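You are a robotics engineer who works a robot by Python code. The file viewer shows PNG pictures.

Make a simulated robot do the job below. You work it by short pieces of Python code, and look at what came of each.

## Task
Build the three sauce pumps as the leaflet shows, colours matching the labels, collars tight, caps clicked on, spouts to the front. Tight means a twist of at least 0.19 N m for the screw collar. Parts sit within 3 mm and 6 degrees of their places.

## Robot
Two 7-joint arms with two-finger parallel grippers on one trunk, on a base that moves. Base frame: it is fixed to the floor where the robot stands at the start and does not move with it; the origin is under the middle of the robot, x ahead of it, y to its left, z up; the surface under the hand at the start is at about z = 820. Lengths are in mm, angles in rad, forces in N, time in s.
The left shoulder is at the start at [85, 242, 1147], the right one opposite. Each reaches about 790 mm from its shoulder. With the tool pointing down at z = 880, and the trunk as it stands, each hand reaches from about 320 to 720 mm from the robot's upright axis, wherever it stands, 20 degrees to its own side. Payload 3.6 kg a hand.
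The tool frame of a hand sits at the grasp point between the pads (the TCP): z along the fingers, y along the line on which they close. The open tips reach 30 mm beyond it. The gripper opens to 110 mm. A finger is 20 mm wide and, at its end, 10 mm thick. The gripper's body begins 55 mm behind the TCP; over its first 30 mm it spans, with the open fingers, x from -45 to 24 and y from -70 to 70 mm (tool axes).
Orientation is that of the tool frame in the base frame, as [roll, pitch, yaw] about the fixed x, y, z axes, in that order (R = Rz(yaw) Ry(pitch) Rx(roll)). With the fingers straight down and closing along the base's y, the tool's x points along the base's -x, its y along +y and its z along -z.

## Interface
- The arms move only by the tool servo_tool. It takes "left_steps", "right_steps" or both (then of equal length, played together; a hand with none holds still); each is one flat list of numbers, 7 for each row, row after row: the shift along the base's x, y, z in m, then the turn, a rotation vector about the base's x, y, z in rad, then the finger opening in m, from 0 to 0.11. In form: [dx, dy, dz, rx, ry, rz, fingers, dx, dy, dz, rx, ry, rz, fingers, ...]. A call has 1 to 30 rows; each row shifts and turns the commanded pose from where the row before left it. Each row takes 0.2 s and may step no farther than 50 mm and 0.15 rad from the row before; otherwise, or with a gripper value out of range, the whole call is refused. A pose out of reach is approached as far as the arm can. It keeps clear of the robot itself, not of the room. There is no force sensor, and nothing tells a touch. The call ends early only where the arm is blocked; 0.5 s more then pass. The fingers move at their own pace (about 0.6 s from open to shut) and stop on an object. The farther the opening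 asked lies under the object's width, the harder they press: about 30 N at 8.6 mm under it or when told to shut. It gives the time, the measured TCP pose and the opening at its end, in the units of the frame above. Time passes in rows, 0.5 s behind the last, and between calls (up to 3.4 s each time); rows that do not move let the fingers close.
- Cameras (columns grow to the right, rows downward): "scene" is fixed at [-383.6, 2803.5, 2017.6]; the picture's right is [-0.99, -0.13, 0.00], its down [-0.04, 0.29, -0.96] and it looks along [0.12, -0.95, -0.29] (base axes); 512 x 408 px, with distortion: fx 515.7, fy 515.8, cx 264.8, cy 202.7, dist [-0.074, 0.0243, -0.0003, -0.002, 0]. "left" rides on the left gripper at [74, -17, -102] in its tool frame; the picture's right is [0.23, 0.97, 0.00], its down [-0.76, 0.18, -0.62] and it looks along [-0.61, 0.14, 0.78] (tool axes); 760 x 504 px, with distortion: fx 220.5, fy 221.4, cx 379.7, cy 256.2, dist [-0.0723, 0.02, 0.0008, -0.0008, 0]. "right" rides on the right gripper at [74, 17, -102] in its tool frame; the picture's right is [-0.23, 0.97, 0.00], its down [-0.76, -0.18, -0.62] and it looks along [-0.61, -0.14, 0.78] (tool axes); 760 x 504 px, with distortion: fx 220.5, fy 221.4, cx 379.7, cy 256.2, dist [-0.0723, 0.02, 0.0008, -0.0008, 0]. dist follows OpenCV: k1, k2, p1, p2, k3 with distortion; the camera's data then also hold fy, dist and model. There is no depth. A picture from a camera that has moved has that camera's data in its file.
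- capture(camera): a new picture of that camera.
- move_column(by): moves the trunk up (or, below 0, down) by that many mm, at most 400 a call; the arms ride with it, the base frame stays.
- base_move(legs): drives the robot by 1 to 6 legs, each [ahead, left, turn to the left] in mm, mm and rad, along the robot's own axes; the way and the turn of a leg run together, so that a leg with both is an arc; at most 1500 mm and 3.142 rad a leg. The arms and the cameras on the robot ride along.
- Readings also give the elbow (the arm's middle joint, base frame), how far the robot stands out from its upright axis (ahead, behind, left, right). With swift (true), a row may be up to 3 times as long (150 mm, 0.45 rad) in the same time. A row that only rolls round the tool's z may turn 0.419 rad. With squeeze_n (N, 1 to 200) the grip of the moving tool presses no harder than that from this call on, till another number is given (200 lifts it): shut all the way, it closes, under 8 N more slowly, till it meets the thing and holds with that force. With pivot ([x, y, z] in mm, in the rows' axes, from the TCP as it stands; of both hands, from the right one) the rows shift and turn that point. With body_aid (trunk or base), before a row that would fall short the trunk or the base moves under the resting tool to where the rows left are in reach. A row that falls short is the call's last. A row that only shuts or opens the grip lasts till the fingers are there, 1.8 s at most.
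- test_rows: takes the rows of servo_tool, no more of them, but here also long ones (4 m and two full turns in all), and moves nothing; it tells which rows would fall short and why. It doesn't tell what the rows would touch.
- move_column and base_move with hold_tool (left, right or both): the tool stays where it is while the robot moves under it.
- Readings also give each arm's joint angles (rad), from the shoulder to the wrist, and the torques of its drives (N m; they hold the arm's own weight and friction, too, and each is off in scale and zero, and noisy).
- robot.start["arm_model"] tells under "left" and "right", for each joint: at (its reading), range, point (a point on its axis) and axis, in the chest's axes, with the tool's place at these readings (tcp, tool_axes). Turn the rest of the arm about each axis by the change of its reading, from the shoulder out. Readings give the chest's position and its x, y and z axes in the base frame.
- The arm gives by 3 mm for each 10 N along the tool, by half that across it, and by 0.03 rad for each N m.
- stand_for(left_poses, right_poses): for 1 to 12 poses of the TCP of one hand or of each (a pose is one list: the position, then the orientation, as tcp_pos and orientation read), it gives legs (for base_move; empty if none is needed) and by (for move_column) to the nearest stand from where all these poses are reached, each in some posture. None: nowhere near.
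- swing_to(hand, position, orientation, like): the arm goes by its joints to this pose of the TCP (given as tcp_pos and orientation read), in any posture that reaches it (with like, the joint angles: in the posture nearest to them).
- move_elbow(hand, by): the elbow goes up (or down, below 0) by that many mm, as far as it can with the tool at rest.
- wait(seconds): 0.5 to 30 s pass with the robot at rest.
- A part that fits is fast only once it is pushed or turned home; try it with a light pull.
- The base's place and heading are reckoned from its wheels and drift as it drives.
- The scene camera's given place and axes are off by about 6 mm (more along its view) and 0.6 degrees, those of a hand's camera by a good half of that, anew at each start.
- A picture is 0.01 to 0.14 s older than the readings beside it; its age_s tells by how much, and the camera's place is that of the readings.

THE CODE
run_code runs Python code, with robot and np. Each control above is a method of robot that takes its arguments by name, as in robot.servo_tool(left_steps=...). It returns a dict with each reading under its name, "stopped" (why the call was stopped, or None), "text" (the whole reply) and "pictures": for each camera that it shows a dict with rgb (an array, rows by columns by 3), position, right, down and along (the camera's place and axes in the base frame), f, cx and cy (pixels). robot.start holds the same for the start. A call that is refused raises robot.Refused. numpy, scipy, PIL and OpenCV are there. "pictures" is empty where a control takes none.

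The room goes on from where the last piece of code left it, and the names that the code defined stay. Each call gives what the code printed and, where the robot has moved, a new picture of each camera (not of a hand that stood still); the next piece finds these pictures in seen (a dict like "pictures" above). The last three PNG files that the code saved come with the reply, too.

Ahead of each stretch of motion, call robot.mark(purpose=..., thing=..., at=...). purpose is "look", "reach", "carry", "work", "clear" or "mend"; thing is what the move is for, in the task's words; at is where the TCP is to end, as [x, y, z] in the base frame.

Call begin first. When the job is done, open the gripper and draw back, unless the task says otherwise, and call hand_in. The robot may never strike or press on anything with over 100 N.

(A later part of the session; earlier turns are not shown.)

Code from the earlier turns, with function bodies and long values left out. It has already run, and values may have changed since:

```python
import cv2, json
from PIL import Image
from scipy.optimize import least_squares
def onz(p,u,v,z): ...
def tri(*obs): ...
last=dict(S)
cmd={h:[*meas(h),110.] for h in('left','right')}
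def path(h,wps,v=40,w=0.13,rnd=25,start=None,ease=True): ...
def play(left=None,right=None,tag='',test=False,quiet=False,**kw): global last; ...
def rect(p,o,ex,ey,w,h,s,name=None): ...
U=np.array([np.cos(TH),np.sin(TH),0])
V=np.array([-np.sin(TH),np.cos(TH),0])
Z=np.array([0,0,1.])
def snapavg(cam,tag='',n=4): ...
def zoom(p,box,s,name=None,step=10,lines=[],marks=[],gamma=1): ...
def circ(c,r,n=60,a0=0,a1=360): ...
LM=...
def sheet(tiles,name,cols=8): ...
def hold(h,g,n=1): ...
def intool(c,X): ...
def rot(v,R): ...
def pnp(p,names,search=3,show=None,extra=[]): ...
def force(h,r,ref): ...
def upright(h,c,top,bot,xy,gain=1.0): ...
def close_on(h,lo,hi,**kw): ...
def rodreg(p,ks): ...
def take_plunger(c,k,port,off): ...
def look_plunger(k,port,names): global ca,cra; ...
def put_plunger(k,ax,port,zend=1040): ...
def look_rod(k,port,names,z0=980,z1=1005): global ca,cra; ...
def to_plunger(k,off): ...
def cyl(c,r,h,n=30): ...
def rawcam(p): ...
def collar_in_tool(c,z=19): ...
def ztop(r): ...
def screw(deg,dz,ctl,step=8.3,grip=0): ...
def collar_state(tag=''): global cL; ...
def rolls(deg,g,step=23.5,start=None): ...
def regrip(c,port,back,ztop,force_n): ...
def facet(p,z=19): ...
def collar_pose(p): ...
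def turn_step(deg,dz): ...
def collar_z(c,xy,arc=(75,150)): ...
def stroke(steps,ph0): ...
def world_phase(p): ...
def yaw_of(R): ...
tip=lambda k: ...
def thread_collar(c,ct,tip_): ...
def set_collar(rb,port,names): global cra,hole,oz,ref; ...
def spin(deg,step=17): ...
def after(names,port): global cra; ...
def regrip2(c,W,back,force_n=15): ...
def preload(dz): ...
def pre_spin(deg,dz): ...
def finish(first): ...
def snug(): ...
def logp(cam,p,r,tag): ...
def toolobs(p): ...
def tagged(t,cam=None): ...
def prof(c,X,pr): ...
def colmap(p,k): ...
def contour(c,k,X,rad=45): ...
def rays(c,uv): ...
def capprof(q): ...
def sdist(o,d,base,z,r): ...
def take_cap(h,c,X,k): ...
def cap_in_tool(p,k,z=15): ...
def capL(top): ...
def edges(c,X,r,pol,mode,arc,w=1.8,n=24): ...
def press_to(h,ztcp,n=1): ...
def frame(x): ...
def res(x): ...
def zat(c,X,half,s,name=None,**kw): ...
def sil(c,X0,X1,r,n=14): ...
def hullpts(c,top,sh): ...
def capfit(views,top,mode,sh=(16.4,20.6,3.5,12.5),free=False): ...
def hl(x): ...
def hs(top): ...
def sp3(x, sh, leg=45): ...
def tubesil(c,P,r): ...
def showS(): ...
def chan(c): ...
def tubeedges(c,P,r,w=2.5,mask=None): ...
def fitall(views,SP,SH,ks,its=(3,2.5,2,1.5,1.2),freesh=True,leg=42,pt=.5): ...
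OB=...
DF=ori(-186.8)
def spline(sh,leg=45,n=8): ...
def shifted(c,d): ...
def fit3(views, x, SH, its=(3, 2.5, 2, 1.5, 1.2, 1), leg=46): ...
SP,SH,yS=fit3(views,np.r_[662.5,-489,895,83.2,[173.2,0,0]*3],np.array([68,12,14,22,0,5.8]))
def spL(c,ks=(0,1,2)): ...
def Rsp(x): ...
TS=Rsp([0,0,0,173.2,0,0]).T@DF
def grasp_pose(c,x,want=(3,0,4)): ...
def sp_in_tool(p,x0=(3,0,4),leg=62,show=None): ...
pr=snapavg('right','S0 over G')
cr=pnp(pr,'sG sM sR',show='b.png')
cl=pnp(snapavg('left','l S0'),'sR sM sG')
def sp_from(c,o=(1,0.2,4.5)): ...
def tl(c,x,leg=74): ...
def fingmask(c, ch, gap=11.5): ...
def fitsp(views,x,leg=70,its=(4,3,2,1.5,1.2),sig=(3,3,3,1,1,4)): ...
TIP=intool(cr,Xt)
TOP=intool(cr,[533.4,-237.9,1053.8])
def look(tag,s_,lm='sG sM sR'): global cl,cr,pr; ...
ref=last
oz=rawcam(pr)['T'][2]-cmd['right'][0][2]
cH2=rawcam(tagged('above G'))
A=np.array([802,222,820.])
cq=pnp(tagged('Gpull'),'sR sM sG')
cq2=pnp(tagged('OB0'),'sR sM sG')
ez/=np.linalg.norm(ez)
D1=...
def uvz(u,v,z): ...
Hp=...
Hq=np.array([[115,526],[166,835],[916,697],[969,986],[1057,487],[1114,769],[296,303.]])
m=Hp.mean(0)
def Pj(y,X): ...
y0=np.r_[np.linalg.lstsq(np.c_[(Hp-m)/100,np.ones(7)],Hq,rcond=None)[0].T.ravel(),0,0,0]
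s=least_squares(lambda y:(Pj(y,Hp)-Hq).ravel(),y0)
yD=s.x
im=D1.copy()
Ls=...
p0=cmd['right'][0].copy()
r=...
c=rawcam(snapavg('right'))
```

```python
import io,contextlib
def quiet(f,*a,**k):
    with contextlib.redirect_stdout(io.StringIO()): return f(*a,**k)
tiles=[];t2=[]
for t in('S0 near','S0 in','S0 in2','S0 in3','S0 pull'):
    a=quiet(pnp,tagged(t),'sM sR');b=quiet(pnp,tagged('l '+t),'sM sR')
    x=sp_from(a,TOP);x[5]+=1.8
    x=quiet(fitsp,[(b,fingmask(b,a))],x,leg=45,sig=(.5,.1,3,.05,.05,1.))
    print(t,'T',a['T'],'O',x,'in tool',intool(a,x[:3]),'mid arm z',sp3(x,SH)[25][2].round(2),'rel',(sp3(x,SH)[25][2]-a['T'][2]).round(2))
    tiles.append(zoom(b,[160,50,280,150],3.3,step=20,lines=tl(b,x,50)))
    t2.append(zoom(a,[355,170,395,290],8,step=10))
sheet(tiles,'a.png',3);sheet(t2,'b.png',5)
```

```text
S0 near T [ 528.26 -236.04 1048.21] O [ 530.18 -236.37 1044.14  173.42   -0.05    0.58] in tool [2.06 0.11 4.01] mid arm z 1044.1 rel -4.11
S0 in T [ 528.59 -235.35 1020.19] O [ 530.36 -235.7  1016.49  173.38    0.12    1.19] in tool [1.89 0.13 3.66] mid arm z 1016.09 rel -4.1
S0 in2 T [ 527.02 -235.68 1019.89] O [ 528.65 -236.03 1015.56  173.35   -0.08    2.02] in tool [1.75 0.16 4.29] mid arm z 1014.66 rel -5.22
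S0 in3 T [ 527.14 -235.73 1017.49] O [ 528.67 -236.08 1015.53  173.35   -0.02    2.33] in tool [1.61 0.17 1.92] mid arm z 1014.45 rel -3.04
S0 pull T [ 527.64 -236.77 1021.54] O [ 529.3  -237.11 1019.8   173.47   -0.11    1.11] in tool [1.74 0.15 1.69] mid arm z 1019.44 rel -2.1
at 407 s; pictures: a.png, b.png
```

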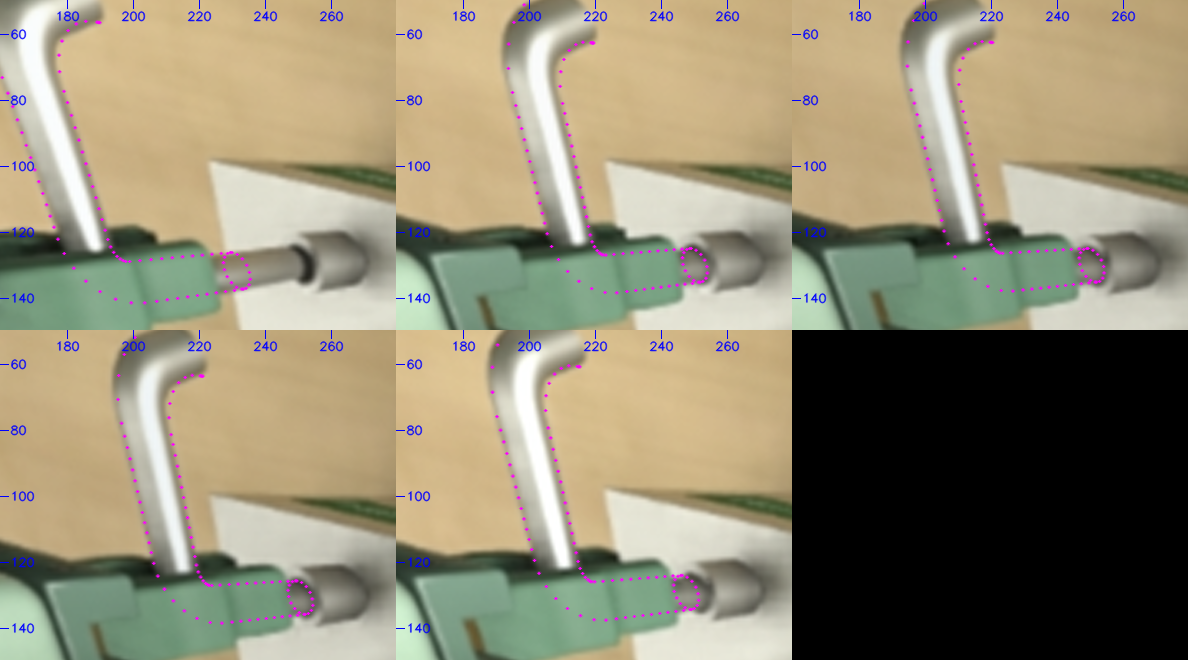

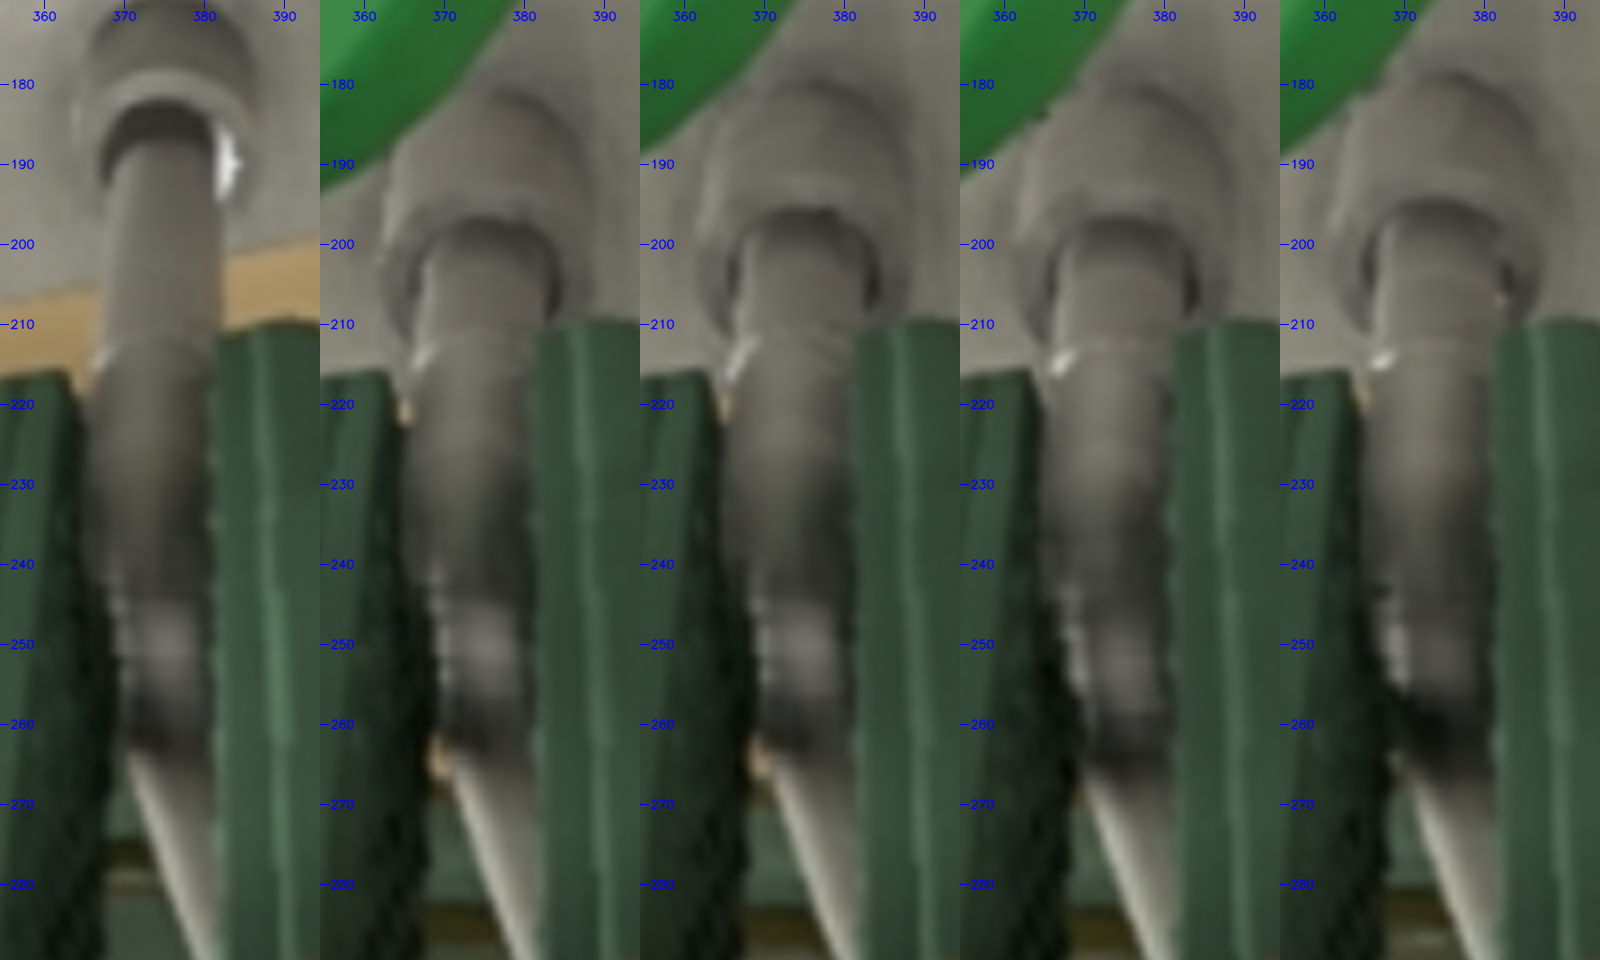

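```python
TIP=TIP+[0.5,0,-2.3];TOP=TOP+[-0.2,0,-2.3]
p0=cmd['right'][0].copy()
robot.mark(purpose='mend',thing='spout',at=[528,-237,1046])
r=play(right=path('right',[(p0+[0.5,0.2,25],None,0)],v=12),quiet=True)
Xt,Xo=look('S0 clear','sG')
x=sp_from(cr,TOP);x[5]+=2.2
x=fitsp([(cl,fingmask(cl,cr))],x,leg=70,sig=(2,.1,3,.05,.05,2.));print(intool(cr,x[:3]),intool(cr,sp3(x,SH,74.3)[0]))
```

```text
pnp right T [ 528.04 -237.01 1047.6 ] T-cmd [ 4.27 -1.7   0.6 ] rot-cmd [ 0.13 -0.34 -0.17] n 3 res [0.6 0.3 0.3]
 pnp left T [ 560.89  -16.59 1109.02] T-cmd [ 0.89 -1.59 -0.98] rot-cmd [-0.18 -0.22  0.13] n 3 res [0.8 0.3 1.1]
tip-socket [ 0.15 -0.36  7.64] lean [-0.57 -0.17] yaw 173.43343374327182
 fitsp [ 528.07 -237.3  1045.44  173.44   -0.2     3.03] med 0.49 [45]
[0.12 0.29 2.16] [ 6.22  0.28 76.21]
at 408 s; pictures: scene, right, a.png
```

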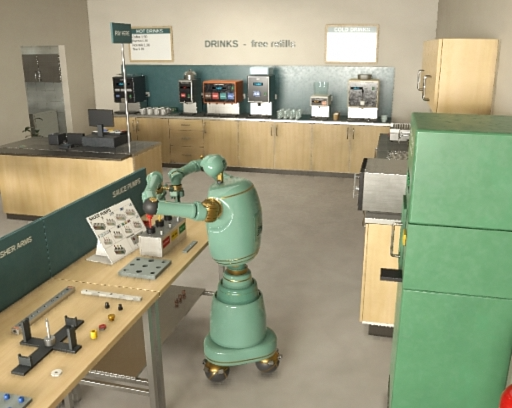

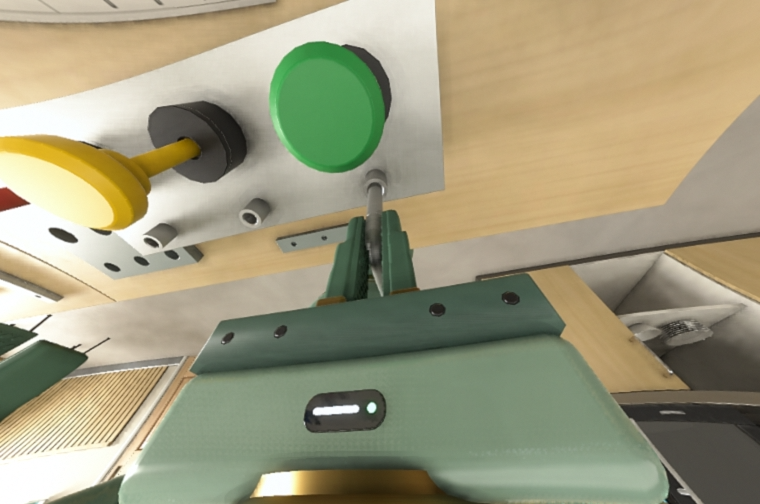

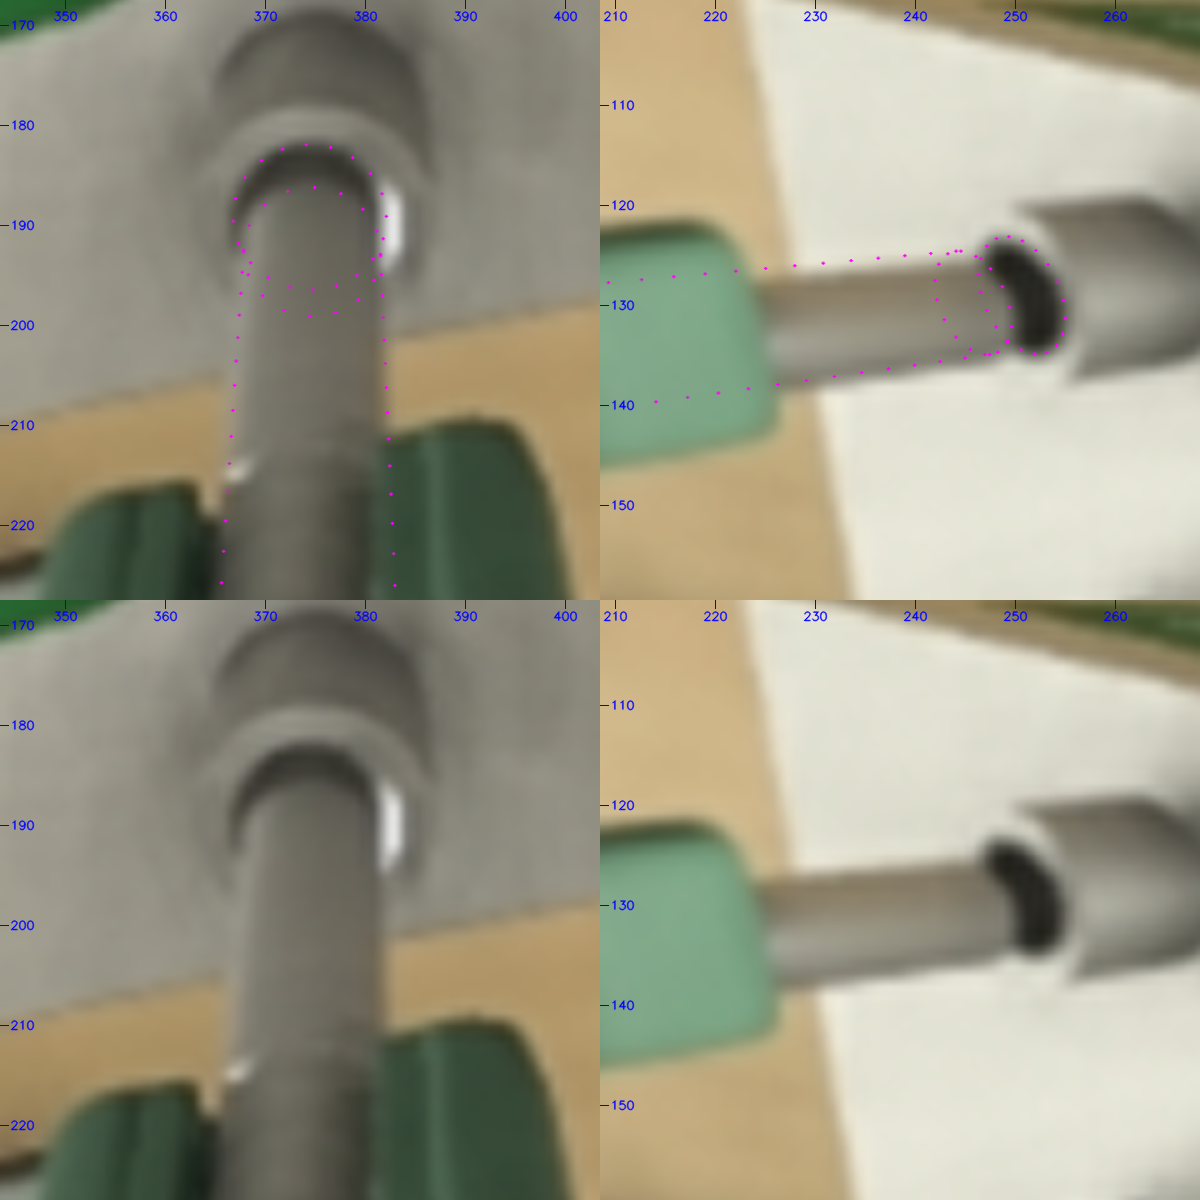

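```python
TIP=np.array([5.7,0.2,75.9]);TOP=np.array([1.2,0.2,1.9])
Xt=cr['T']+cr['RT']@TIP;Xo=cr['T']+cr['RT']@TOP
tp,Ru=upright('right',cr,Xo,Xt,LM['sG']+[0,-0.3,0]);tp[2]-=3
robot.mark(purpose='work',thing='spout',at=[528,-237,1018])
r=play(right=path('right',[(tp,Ru,0)],v=7),quiet=True)
Xt,Xo=look('S0 near2','sG')
ref=last;oz=rawcam(pr)['T'][2]-cmd['right'][0][2];Z0=rawcam(pr)['T'][2]-(Xt[2]-LM['sG'][2]);print('TCP z at rim',Z0,oz)
d=LM['sG']-Xt;d[2]=0;assert np.abs(d).max()<1.5
p0=cmd['right'][0].copy();q=p0+d*.7+[0,-.5,0]
r=play(right=[(np.r_[q[:2],p0[2]-2],Ru,0)]+[(np.r_[q[:2],Z0-oz-k],Ru,0) for k in(3,10,16,20)],quiet=True)
c=rawcam(snapavg('right'));print('aim',cmd['right'][0][2]+oz,'at',c['T'],force('right',r,ref)[:3])
r=play(right=[(np.r_[q[:2]+[.5,0],Z0-oz-25],Ru,0),(np.r_[q[:2]+[1.5,0],Z0-oz-29.5],Ru,0)],quiet=True)
c=rawcam(snapavg('right'));print('aim',cmd['right'][0][2]+oz,'at',c['T'],force('right',r,ref)[:3])
Xt,Xo=look('S0 in4','sG','sM sR')
r=play(right=[(np.r_[q[:2]+[.7,0],Z0-oz-24],Ru,0),(np.r_[q[:2],Z0-oz-18],Ru,0)],quiet=True)
c=rawcam(snapavg('right'));print('pull aim',cmd['right'][0][2]+oz,'at',c['T'],force('right',r,ref)[:3])
Xt,Xo=look('S0 pull2','sG','sM sR')
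for t in('S0 near2','S0 in4','S0 pull2'):
    a=quiet(pnp,tagged(t),'sM sR');b=quiet(pnp,tagged('l '+t),'sM sR')
    x=sp_from(a,TOP);x[5]+=3.5
    x=quiet(fitsp,[(b,fingmask(b,a))],x,leg=45,sig=(.5,.1,3,.05,.05,1.))
    print(t,'T',a['T'],'O',x,'in tool',intool(a,x[:3]))
```

```text
upright: turn [ 0.01  1.81 -0.  ] shift [1.27 0.28 0.  ]
 pnp right T [ 529.19 -236.67 1045.12] T-cmd [ 4.14 -1.63  1.11] rot-cmd [ 0.25 -0.13 -0.16] n 3 res [0.3 0.2 0.5]
 pnp left T [ 561.08  -16.7  1108.89] T-cmd [ 1.08 -1.7  -1.11] rot-cmd [-0.16 -0.23  0.14] n 3 res [1.  0.2 1.1]
tip-socket [-0.41 -0.07  4.88] lean [ 0.21 -0.13] yaw 173.44438939407783
TCP z at rim 1040.5060420129334 1.3826900303788534
aim 1020.5060420129334 at [ 528.66 -236.27 1019.66] [-1.47 -1.26 -1.71]
aim 1011.0060420129334 at [ 529.37 -236.73 1018.38] [ -0.16  -2.59 -18.26]
 pnp right T [ 529.89 -236.95 1017.79] T-cmd [ 3.06 -1.46  8.17] rot-cmd [ 0.15 -0.05 -0.25] n 2 res [0.3 0.5]
 pnp left T [ 559.75  -16.53 1108.67] T-cmd [-0.25 -1.53 -1.33] rot-cmd [-0.24 -0.28  0.19] n 2 res [0.5 0.9]
tip-socket [  0.19  -0.49 -22.44] lean [ 0.29 -0.03] yaw 173.35371515622103
pull aim 1022.5060420129334 at [ 529.6  -236.45 1021.45] [-1.9  -2.69  0.78]
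 pnp right T [ 530.19 -237.03 1020.59] T-cmd [ 4.86 -1.54 -0.53] rot-cmd [ 0.18  0.   -0.11] n 2 res [0.4 0.6]
 pnp left T [ 560.85  -16.66 1109.1 ] T-cmd [ 0.85 -1.66 -0.9 ] rot-cmd [-0.18 -0.22  0.18] n 2 res [0.5 1.1]
tip-socket [  0.42  -0.52 -19.64] lean [ 0.34 -0.06] yaw 173.48814366027253
S0 near2 T [ 529.04 -236.33 1044.98] O [ 529.05 -236.64 1043.81  173.43   -0.1     1.37] in tool [0.12 0.3  1.17]
S0 in4 T [ 529.89 -236.95 1017.79] O [ 530.83 -237.28 1015.72  173.35    0.01    1.  ] in tool [1.1  0.21 2.01]
S0 pull2 T [ 530.19 -237.03 1020.59] O [ 530.82 -237.34 1017.88  173.49   -0.02    0.22] in tool [0.84 0.24 2.67]
at 411 s; pictures: scene, right, a.png
```

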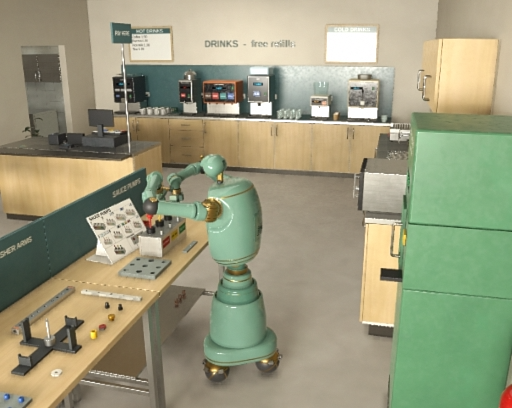

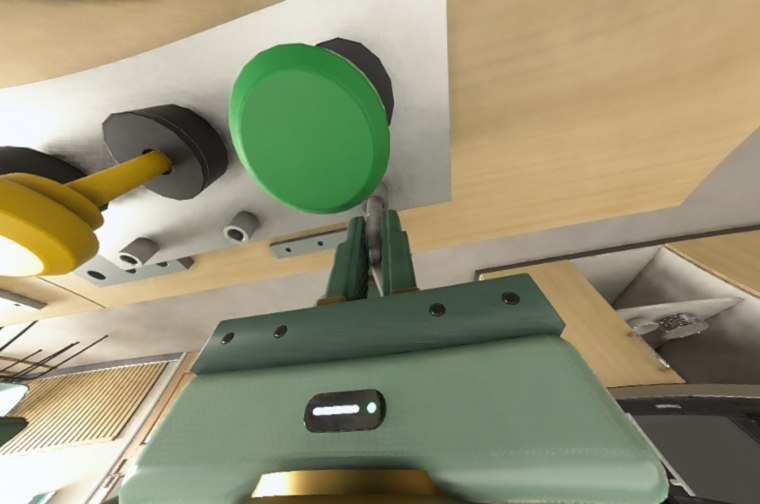

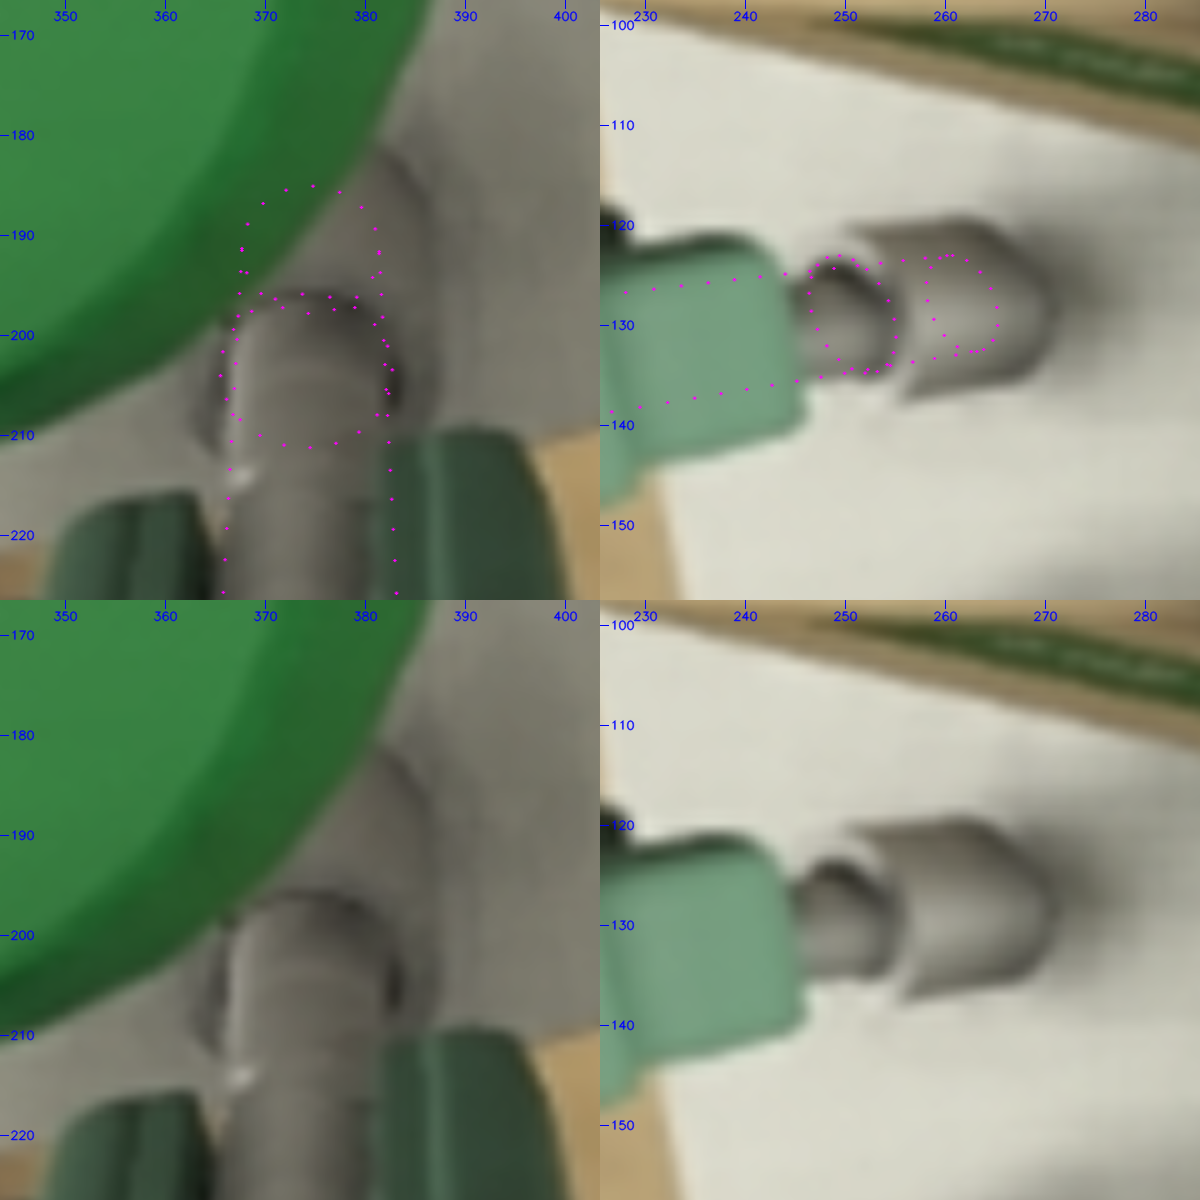

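```python
p0=cmd['right'][0].copy();Rr=cmd['right'][1]
robot.mark(purpose='work',thing='spout',at=[530,-237,1018])
r=play(right=[(np.r_[p0[:2]+[-.4,.3],1016.5-oz],Rr,0)],quiet=True)
c=rawcam(snapavg('right'));print('at',c['T'],force('right',r,ref)[:3])
robot.mark(purpose='clear',thing='spout',at=[530,-237,1065])
r=play(right=hold('right',32),quiet=True);print('gap',r['right_finger_gap']);assert r['right_finger_gap']>25
Rlean=Rsp([0,0,0,173.1,0,3.5])@TS
def hoverS(k): return SP[k][:3]-Rlean@np.array([3,0,35.])-[4,-1,0]
p1=cmd['right'][0].copy()
robot.mark(purpose='reach',thing='spout',at=list(SP[1][:3]+[-3,0,4]))
h1=hoverS(1)
sr=path('right',[(p1+[0,0,30],Rr,32)],v=16)[:-1]+path('right',[(p1+[0,0,58],Rr,32),([590,-380,1055],DF,32),(h1+[-2,3,35],Rlean,32),(h1,Rlean,32)],v=38,rnd=20,start=(p1+[0,0,25],Rr,32))
sl=hold('left',60,3)+path('left',[(OB[1][0],OB[1][1],60)],v=22)
r=play(right=sr,left=sl);print([l for l in r['text'].split('\n') if 'reach' in l])
cS1=rawcam(snapavg('right','above S1'));cl=pnp(snapavg('left','OB1'),'sR sM')
xG=fitsp([(cl,None)],np.r_[LM['sG'][:2]-[2,0],1015.7,173.2,0,2.5],leg=48,sig=(1.5,1,1,3,1,2))
x1=fitsp([(cS1,lambda q:q[1]<285)],SP[1],leg=46,sig=(2,2,.7,1,.5,.7));x2=fitsp([(cS1,None)],SP[2],leg=46,sig=(2,2,.7,1,.5,.7));print(SP[1],SP[2])
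sheet([zat(cl,xG[:3]-[25,0,20],60,5,lines=tl(cl,xG,52)),zoom(cS1,[320,150,520,350],3,step=20,lines=tl(cS1,x1,50)+tl(cS1,x2,50))],'a.png',2)
```

```text
at [ 528.86 -236.53 1018.72] [-3.48 -1.13 -9.04]
gap 32.2
 t=416.2 left tcp [ 561.   110.3 1098.1] err [ 1.   0.3 -1.9] rot [-0.05 -0.11  0.28] gap 60.4 j [ 1.93  1.08 -1.34  2.04  2.65 -1.93  1.61] tq [10.98 -1.88  6.39 -2.74  0.23  0.52  0.08]
 t=416.2 right tcp [ 657.1 -487.5  930.9] err [ 4.14 -0.15 -0.78] rot [0.32 0.02 0.1 ] gap 32.2 j [ 1.95  0.87 -1.98  1.38 -1.86  1.53  0.03] tq [14.33  0.04  7.32 -1.48 -0.05  0.05 -0.09]
[]
 pnp left T [ 561.67  108.33 1097.76] T-cmd [ 1.67 -1.67 -2.24] rot-cmd [ 0.  -0.1  0.3] n 2 res [0.4 0.6]
 fitsp [ 527.15 -223.93 1021.63  173.36   -5.57    1.77] med 0.53 [73]
 fitsp [ 660.84 -489.02  896.78  172.94   -0.8     3.13] med 0.16 [45]
 fitsp [ 652.84 -563.22  897.79  173.26   -0.23    3.24] med 0.19 [45]
[ 662.05 -488.96  896.93  173.07   -0.16    2.82] [ 653.07 -563.26  896.92  173.16    0.02    3.06]
at 416 s; pictures: scene, right, left, a.png
```

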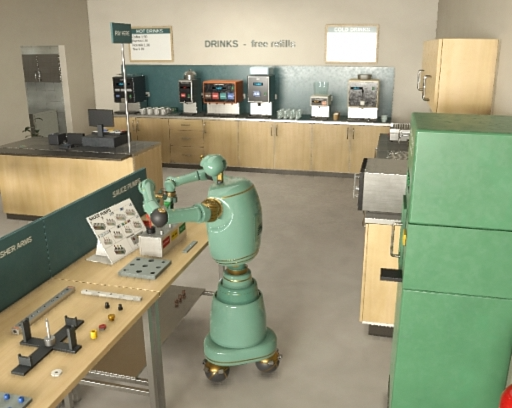

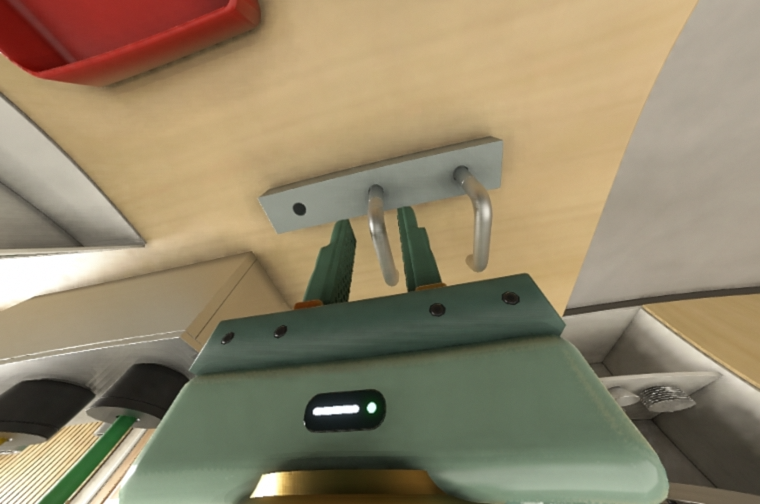

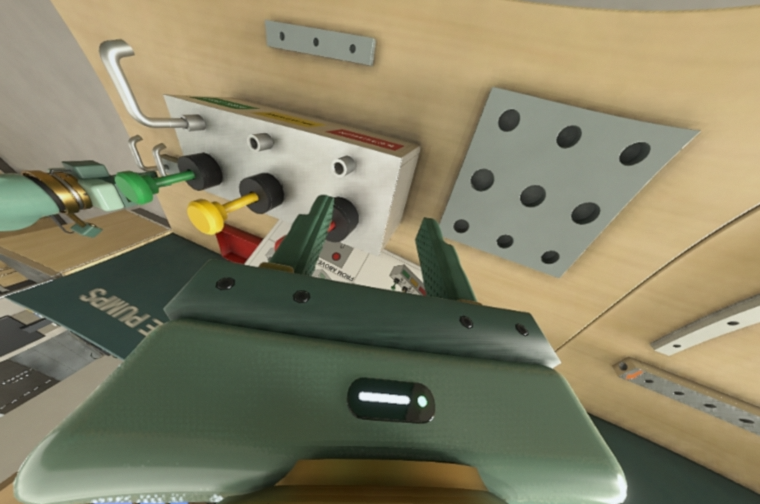

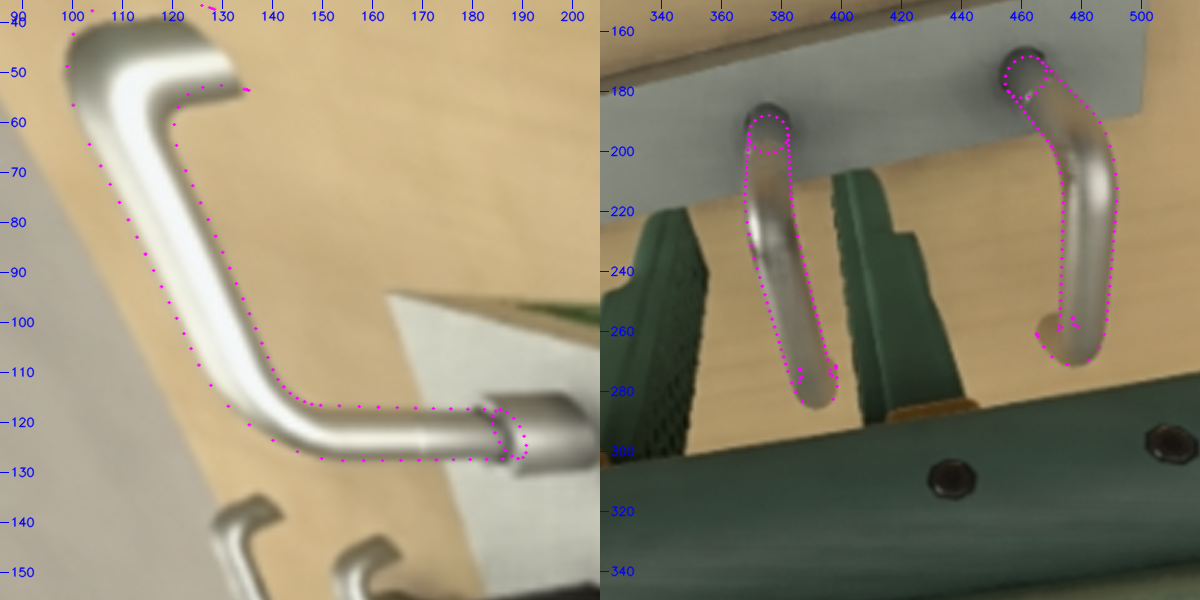

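```python
def fetch_spout(c,x,s_,via):
    global cr,cl,pr
    tp,Rg=grasp_pose(c,np.r_[x[:3],173.1,0,3.6],(3.5,0,4))
    robot.mark(purpose='reach',thing='spout',at=list(tp+[4,-1,0]))
    play(right=path('right',[(tp,Rg,28)],v=13),quiet=True)
    c2=rawcam(snapavg('right','at '+s_));o=intool(c2,x[:3]);print('O in tool',o);assert abs(o[1])<2 and abs(o[0]-2.5)<3.5
    close_on('right',7,14,squeeze_n=30)
    p0=cmd['right'][0].copy();ax=-cmd['right'][1][:,2]
    Rh=rot(V*1.2,DF)
    tgt=LM[s_]-Rh@np.array([o[0]+2,0,78])-[4.5,-1.5,0]+[0,0,13]
    robot.mark(purpose='carry',thing='spout',at=list(LM[s_]+[0,0,55]))
    r=play(right=path('right',[(p0+ax*50,None,0)],v=17)[:-1]+path('right',[(p0+ax*80,None,0)]+[(p,Rh,0) for p in via(tgt)]+[(tgt,Rh,0)],v=38,rnd=20,start=(p0+ax*44,cmd['right'][1],0)));print([l for l in r['text'].split('\n') if 'reach' in l])
    return o
o1=fetch_spout(cS1,x1,'sM',lambda t:[[590,-410,1085],[532,-300,1128],[535,-190,1128],t+[-1,-8,35]])
pr=snapavg('right','S1 over M');cr=pnp(pr,'sM sR');cl=pnp(snapavg('left','l S1'),'sR sM')
xs=sp_from(cr,o1)+[0,0,0,0,0,1.5]
xs2=fitsp([(cr,fingmask(cr,cr)),(cl,fingmask(cl,cr))],xs,sig=(3,.3,3,.1,.05,4))
print(intool(cr,xs2[:3]),intool(cr,sp3(xs2,SH,74.3)[0]))
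sheet([zat(cr,xs[:3]-[0,0,60],30,10,lines=tl(cr,xs2,74.3)),zat(cl,xs[:3]-[20,0,40],60,5,lines=tl(cl,xs2,74.3)+[circ(LM['sM'],6.7,20)]),zat(cr,xs[:3]-[0,0,60],30,10),zat(cl,xs[:3]-[0,0,70],25,12,lines=tl(cl,xs2,74.3))],'a.png',2)
```

```text
O in tool [4.13 1.12 4.76]
 t=418.0 right tcp [ 655.7 -485.2  901.6] err [4.52 1.79 0.45] rot [ 0.22 -0.28  0.09] gap 11.3 j [ 1.89  0.87 -1.98  1.39 -1.88  1.46  0.08] tq [14.12  0.3   7.4  -1.11 -0.17  0.04 -0.14]
 t=422.3 right tcp [ 539.3 -110.7 1056.3] err [ 2.43 -0.02  1.08] rot [ 0.2  -0.02 -0.19] gap 11.3 j [ 2.17  0.23 -1.71  1.75 -1.71  1.76  0.94] tq [12.4   3.58  7.1  -2.91 -0.08  0.05 -0.2 ]
[]
 pnp right T [ 541.48 -112.56 1056.89] T-cmd [ 4.61 -1.88  1.67] rot-cmd [ 0.09 -0.07 -0.29] n 2 res [0.5 0.4]
 pnp left T [ 561.69  108.38 1097.88] T-cmd [ 1.69 -1.62 -2.12] rot-cmd [-0.   -0.11  0.31] n 2 res [0.4 0.5]
 fitsp [ 544.83 -114.08 1051.71  173.02   -0.12    1.26] med 0.42 [18, 39]
[3.61 1.1  5.11] [ 6.72  1.07 79.34]
at 422 s; pictures: scene, right, a.png
```

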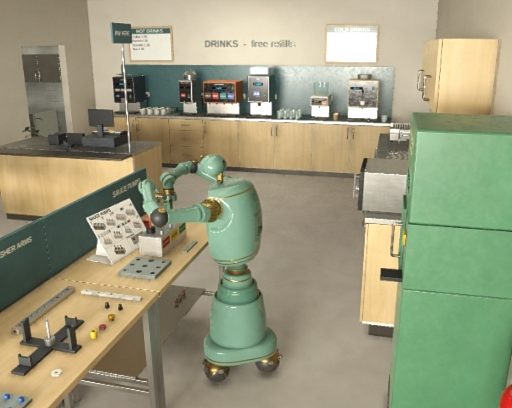

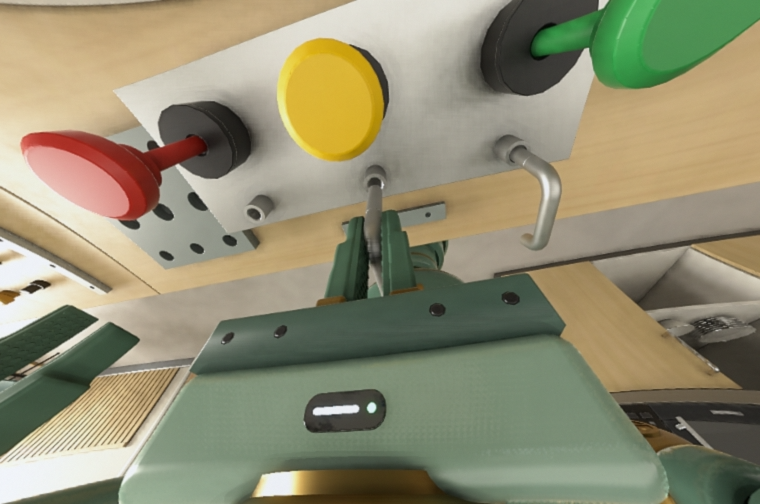

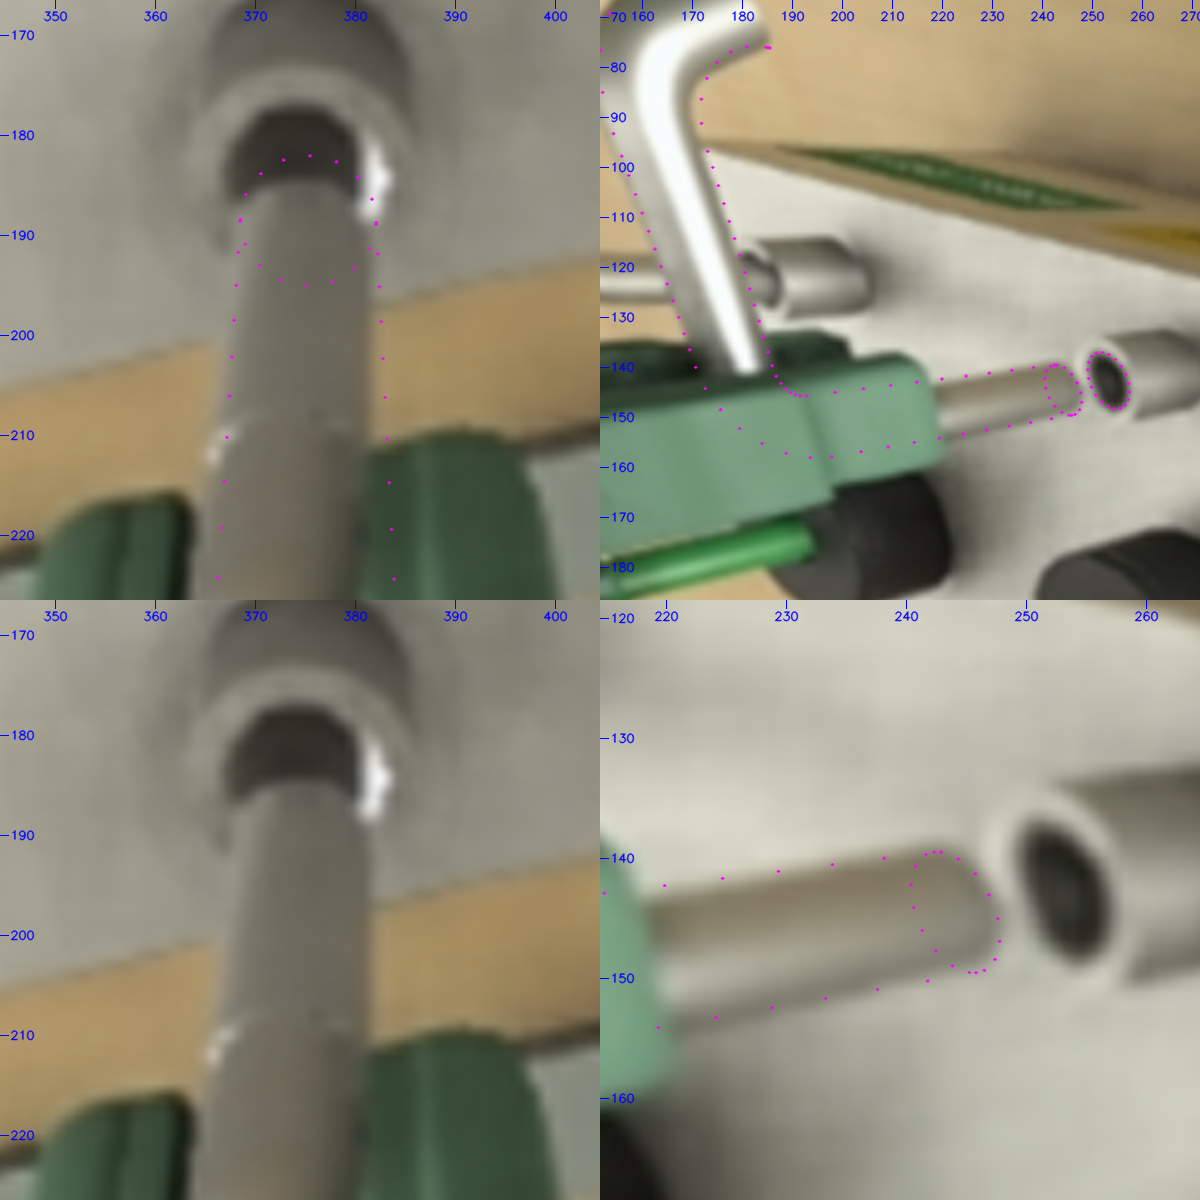

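```python
Xt,e=tri((cr,374.5,190.5),(cl,244.1,144.2));print(Xt,e,intool(cr,Xt),'vs socket',Xt-LM['sM'])
TIP=intool(cr,Xt);TIP[1]=0.15;TOP=np.array([TIP[0]-1.7,0.2,TIP[2]-74.3])
xG=fitsp([(pnp(tagged('OB1'),'sR sM'),None),(cr,None)],np.r_[LM['sG'][:2]-[2,0],1015.7,173.2,0,2.5],leg=48,sig=(1.5,1,1,3,1,2))
zat(cr,xG[:3]-[25,0,20],60,8,'b.png',lines=tl(cr,xG,52))
Xt=cr['T']+cr['RT']@TIP;Xo=cr['T']+cr['RT']@TOP
tp,Ru=upright('right',cr,Xo,Xt,LM['sM']+[0,-0.3,0]);tp[2]-=Xt[2]-LM['sM'][2]-4
r=play(right=path('right',[(tp,Ru,0)],v=7),quiet=True)
Xt,Xo=look('S1 near','sM','sM sR')
```

```text
[ 545.69 -112.98  978.38] [0.1, 0.1] [ 5.79  0.03 78.41] vs socket [-0.15 -0.27 14.28]
 pnp left T [ 561.67  108.33 1097.76] T-cmd [ 1.67 -1.67 -2.24] rot-cmd [ 0.  -0.1  0.3] n 2 res [0.4 0.6]
 fitsp [ 528.94 -237.41 1014.28  176.45   -2.62    1.26] med 0.54 [78, 63]
 upright: turn [-0.12  0.18  0.  ] shift [0.42 0.24 0.  ]
 pnp right T [ 542.44 -112.5  1045.2 ] T-cmd [ 5.15 -2.06  0.26] rot-cmd [ 0.27 -0.26 -0.24] n 2 res [1.1 0.6]
 pnp left T [ 561.73  108.45 1097.5 ] T-cmd [ 1.73 -1.55 -2.5 ] rot-cmd [ 0.02 -0.09  0.29] n 2 res [1.  0.6]
tip-socket [ 0.8  -0.23  2.59] lean [-0.19 -0.18] yaw 172.96381474677736
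at 423 s; pictures: scene, right, b.png, a.png
```

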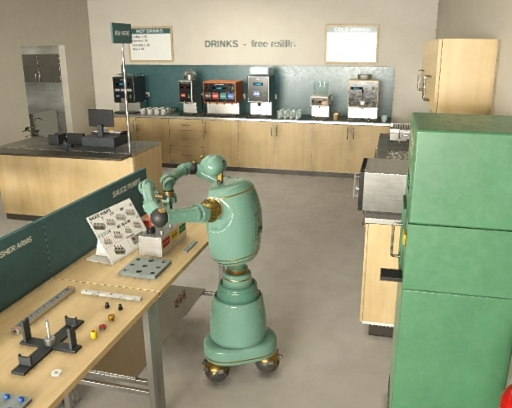

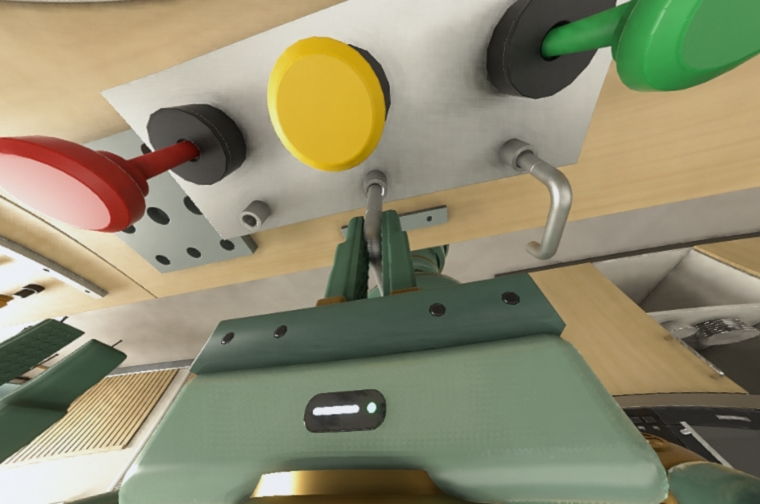

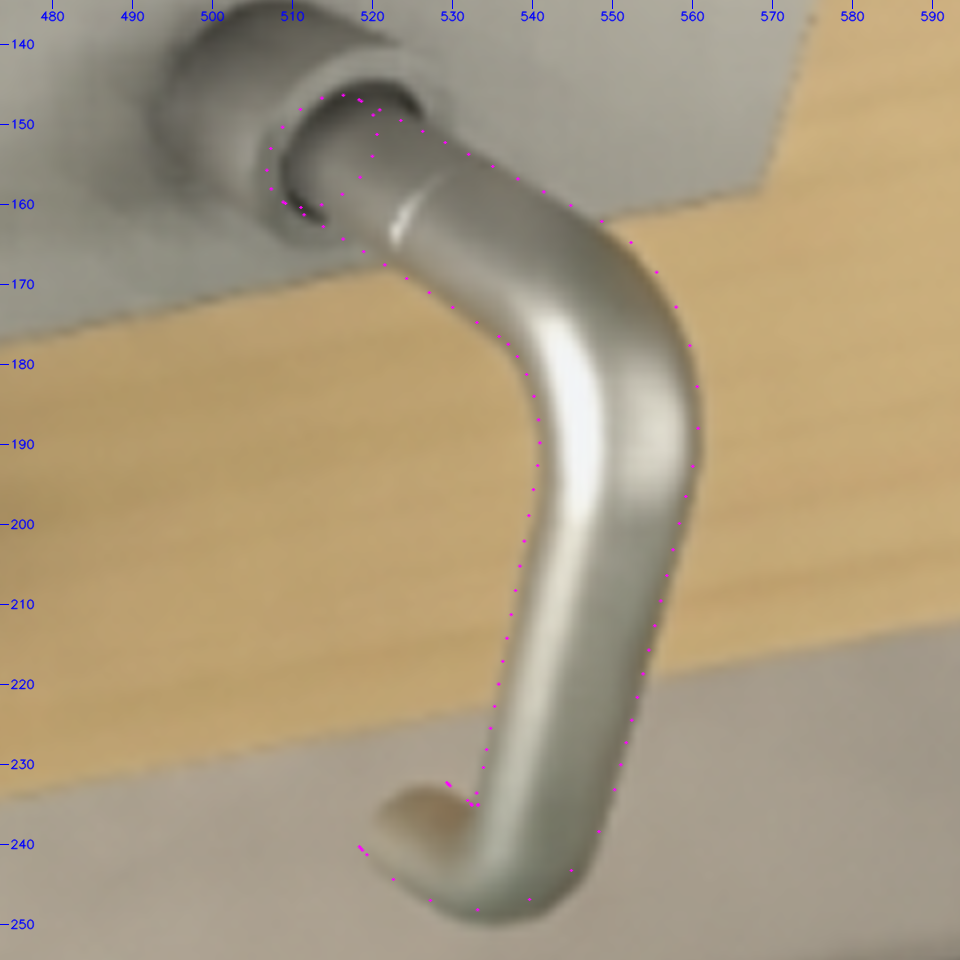

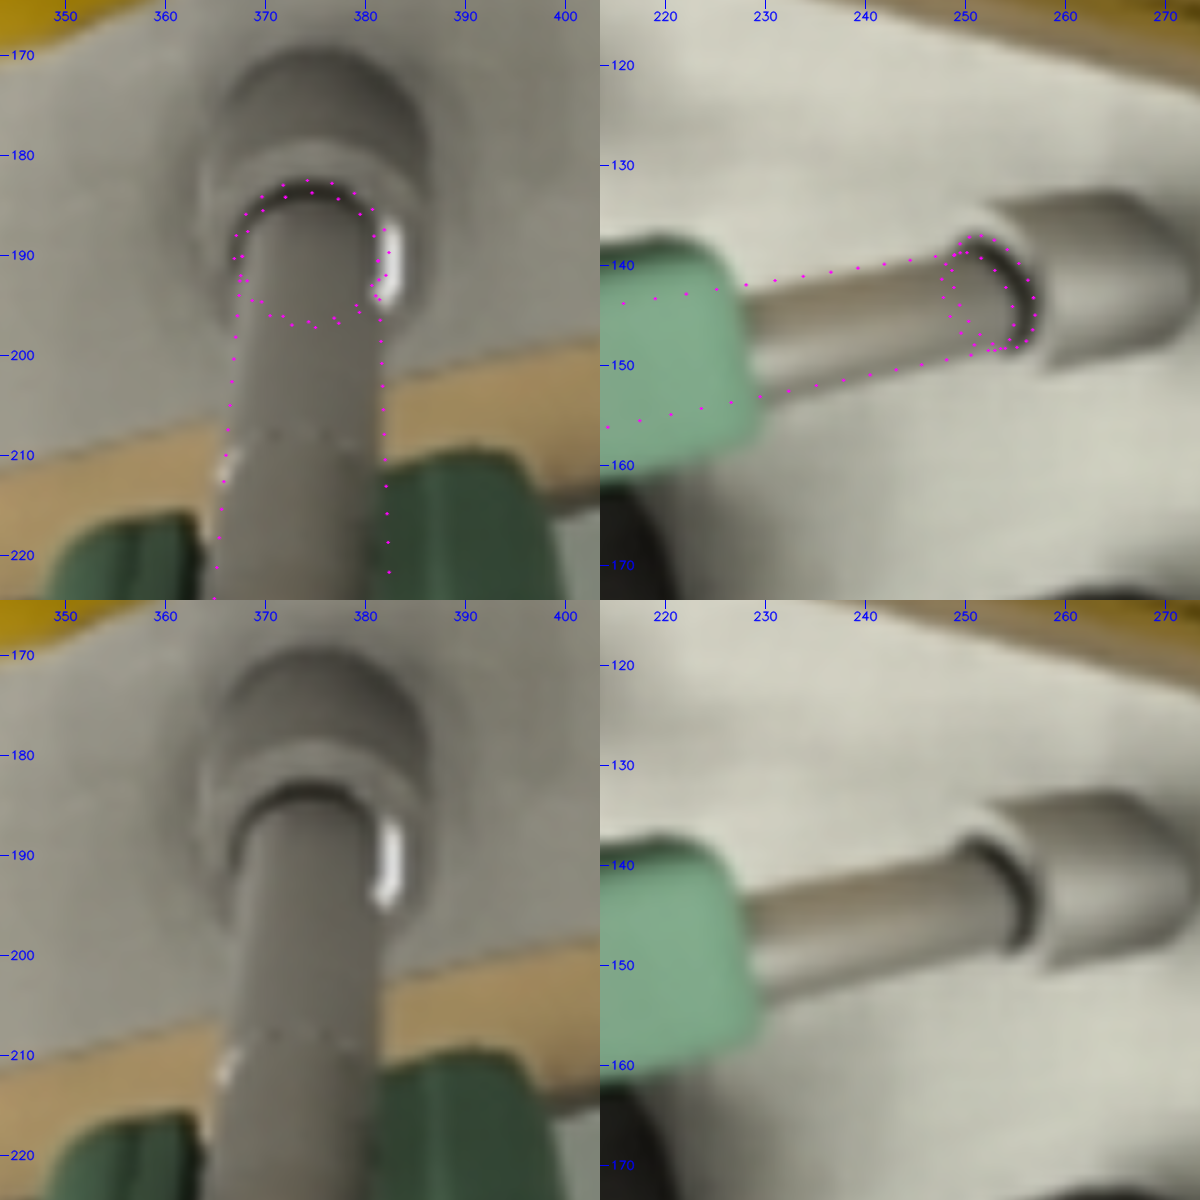

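```python
def insert_spout(s_,lm,pull=True):
    global ref,oz,Z0
    Xt=cr['T']+cr['RT']@TIP
    ref=last;oz=rawcam(pr)['T'][2]-cmd['right'][0][2];Z0=rawcam(pr)['T'][2]-(Xt[2]-LM[s_][2]);print('TCP z at rim',Z0,oz)
    d=LM[s_]-Xt;d[2]=0;assert np.abs(d).max()<1.5
    p0=cmd['right'][0].copy();Ru=cmd['right'][1];q=p0+d*.8+[0,-.3,0]
    robot.mark(purpose='work',thing='spout',at=[float(LM[s_][0]-4),float(LM[s_][1]),float(Z0-22)])
    r=play(right=[(np.r_[q[:2],p0[2]-1],Ru,0)]+[(np.r_[q[:2],Z0-oz-k],Ru,0) for k in(3,10,16,19)],quiet=True)
    c=rawcam(snapavg('right'));F=force('right',r,ref)[:3];print('aim',cmd['right'][0][2]+oz,'at',c['T'],F);assert c['T'][2]<Z0-16
    r=play(right=[(np.r_[q[:2]+[.5,0],Z0-oz-24],Ru,0),(np.r_[q[:2]+[1.3,0],Z0-oz-29],Ru,0)],quiet=True)
    c=rawcam(snapavg('right'));print('aim',cmd['right'][0][2]+oz,'at',c['T'],force('right',r,ref)[:3])
    look(s_+' pressed',s_,lm)
    if pull:
        r=play(right=[(np.r_[q[:2]+[.7,0],Z0-oz-24],Ru,0),(np.r_[q[:2],Z0-oz-18],Ru,0)],quiet=True)
        c=rawcam(snapavg('right'));print('pull aim',cmd['right'][0][2]+oz,'at',c['T'],force('right',r,ref)[:3])
        look(s_+' pull',s_,lm)
    return q
qM=insert_spout('sM','sR')
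```

```text
TCP z at rim 1042.3407447088186 -0.009917700504047389
aim 1023.3407447088186 at [ 539.51 -111.59 1024.66] [-2.58 -2.37 -0.46]
aim 1013.3407447088186 at [ 540.44 -112.21 1020.07] [ -0.9   -0.4  -17.19]
 pnp right T [ 541.06 -111.97 1020.11] T-cmd [ 3.11 -1.42  6.76] rot-cmd [ 0.22 -0.53 -0.28] n 1 res [0.3]
 pnp left T [ 560.33  108.62 1098.56] T-cmd [ 0.33 -1.38 -1.44] rot-cmd [-0.02 -0.22  0.31] n 1 res [0.4]
tip-socket [ -0.21   0.23 -22.48] lean [-0.46 -0.13] yaw 172.92467055675883
pull aim 1024.3407447088186 at [ 541.05 -110.81 1025.05] [-1.37  0.03 -0.42]
 pnp right T [ 541.3  -111.3  1024.49] T-cmd [ 4.65 -0.74  0.14] rot-cmd [ 0.15 -0.29 -0.23] n 1 res [0.5]
 pnp left T [ 561.83  108.45 1097.57] T-cmd [ 1.83 -1.55 -2.43] rot-cmd [-0.05 -0.09  0.31] n 1 res [0.5]
tip-socket [ -0.3    0.8  -18.12] lean [-0.22 -0.06] yaw 172.97105709120686
at 426 s; pictures: scene, right, a.png
```

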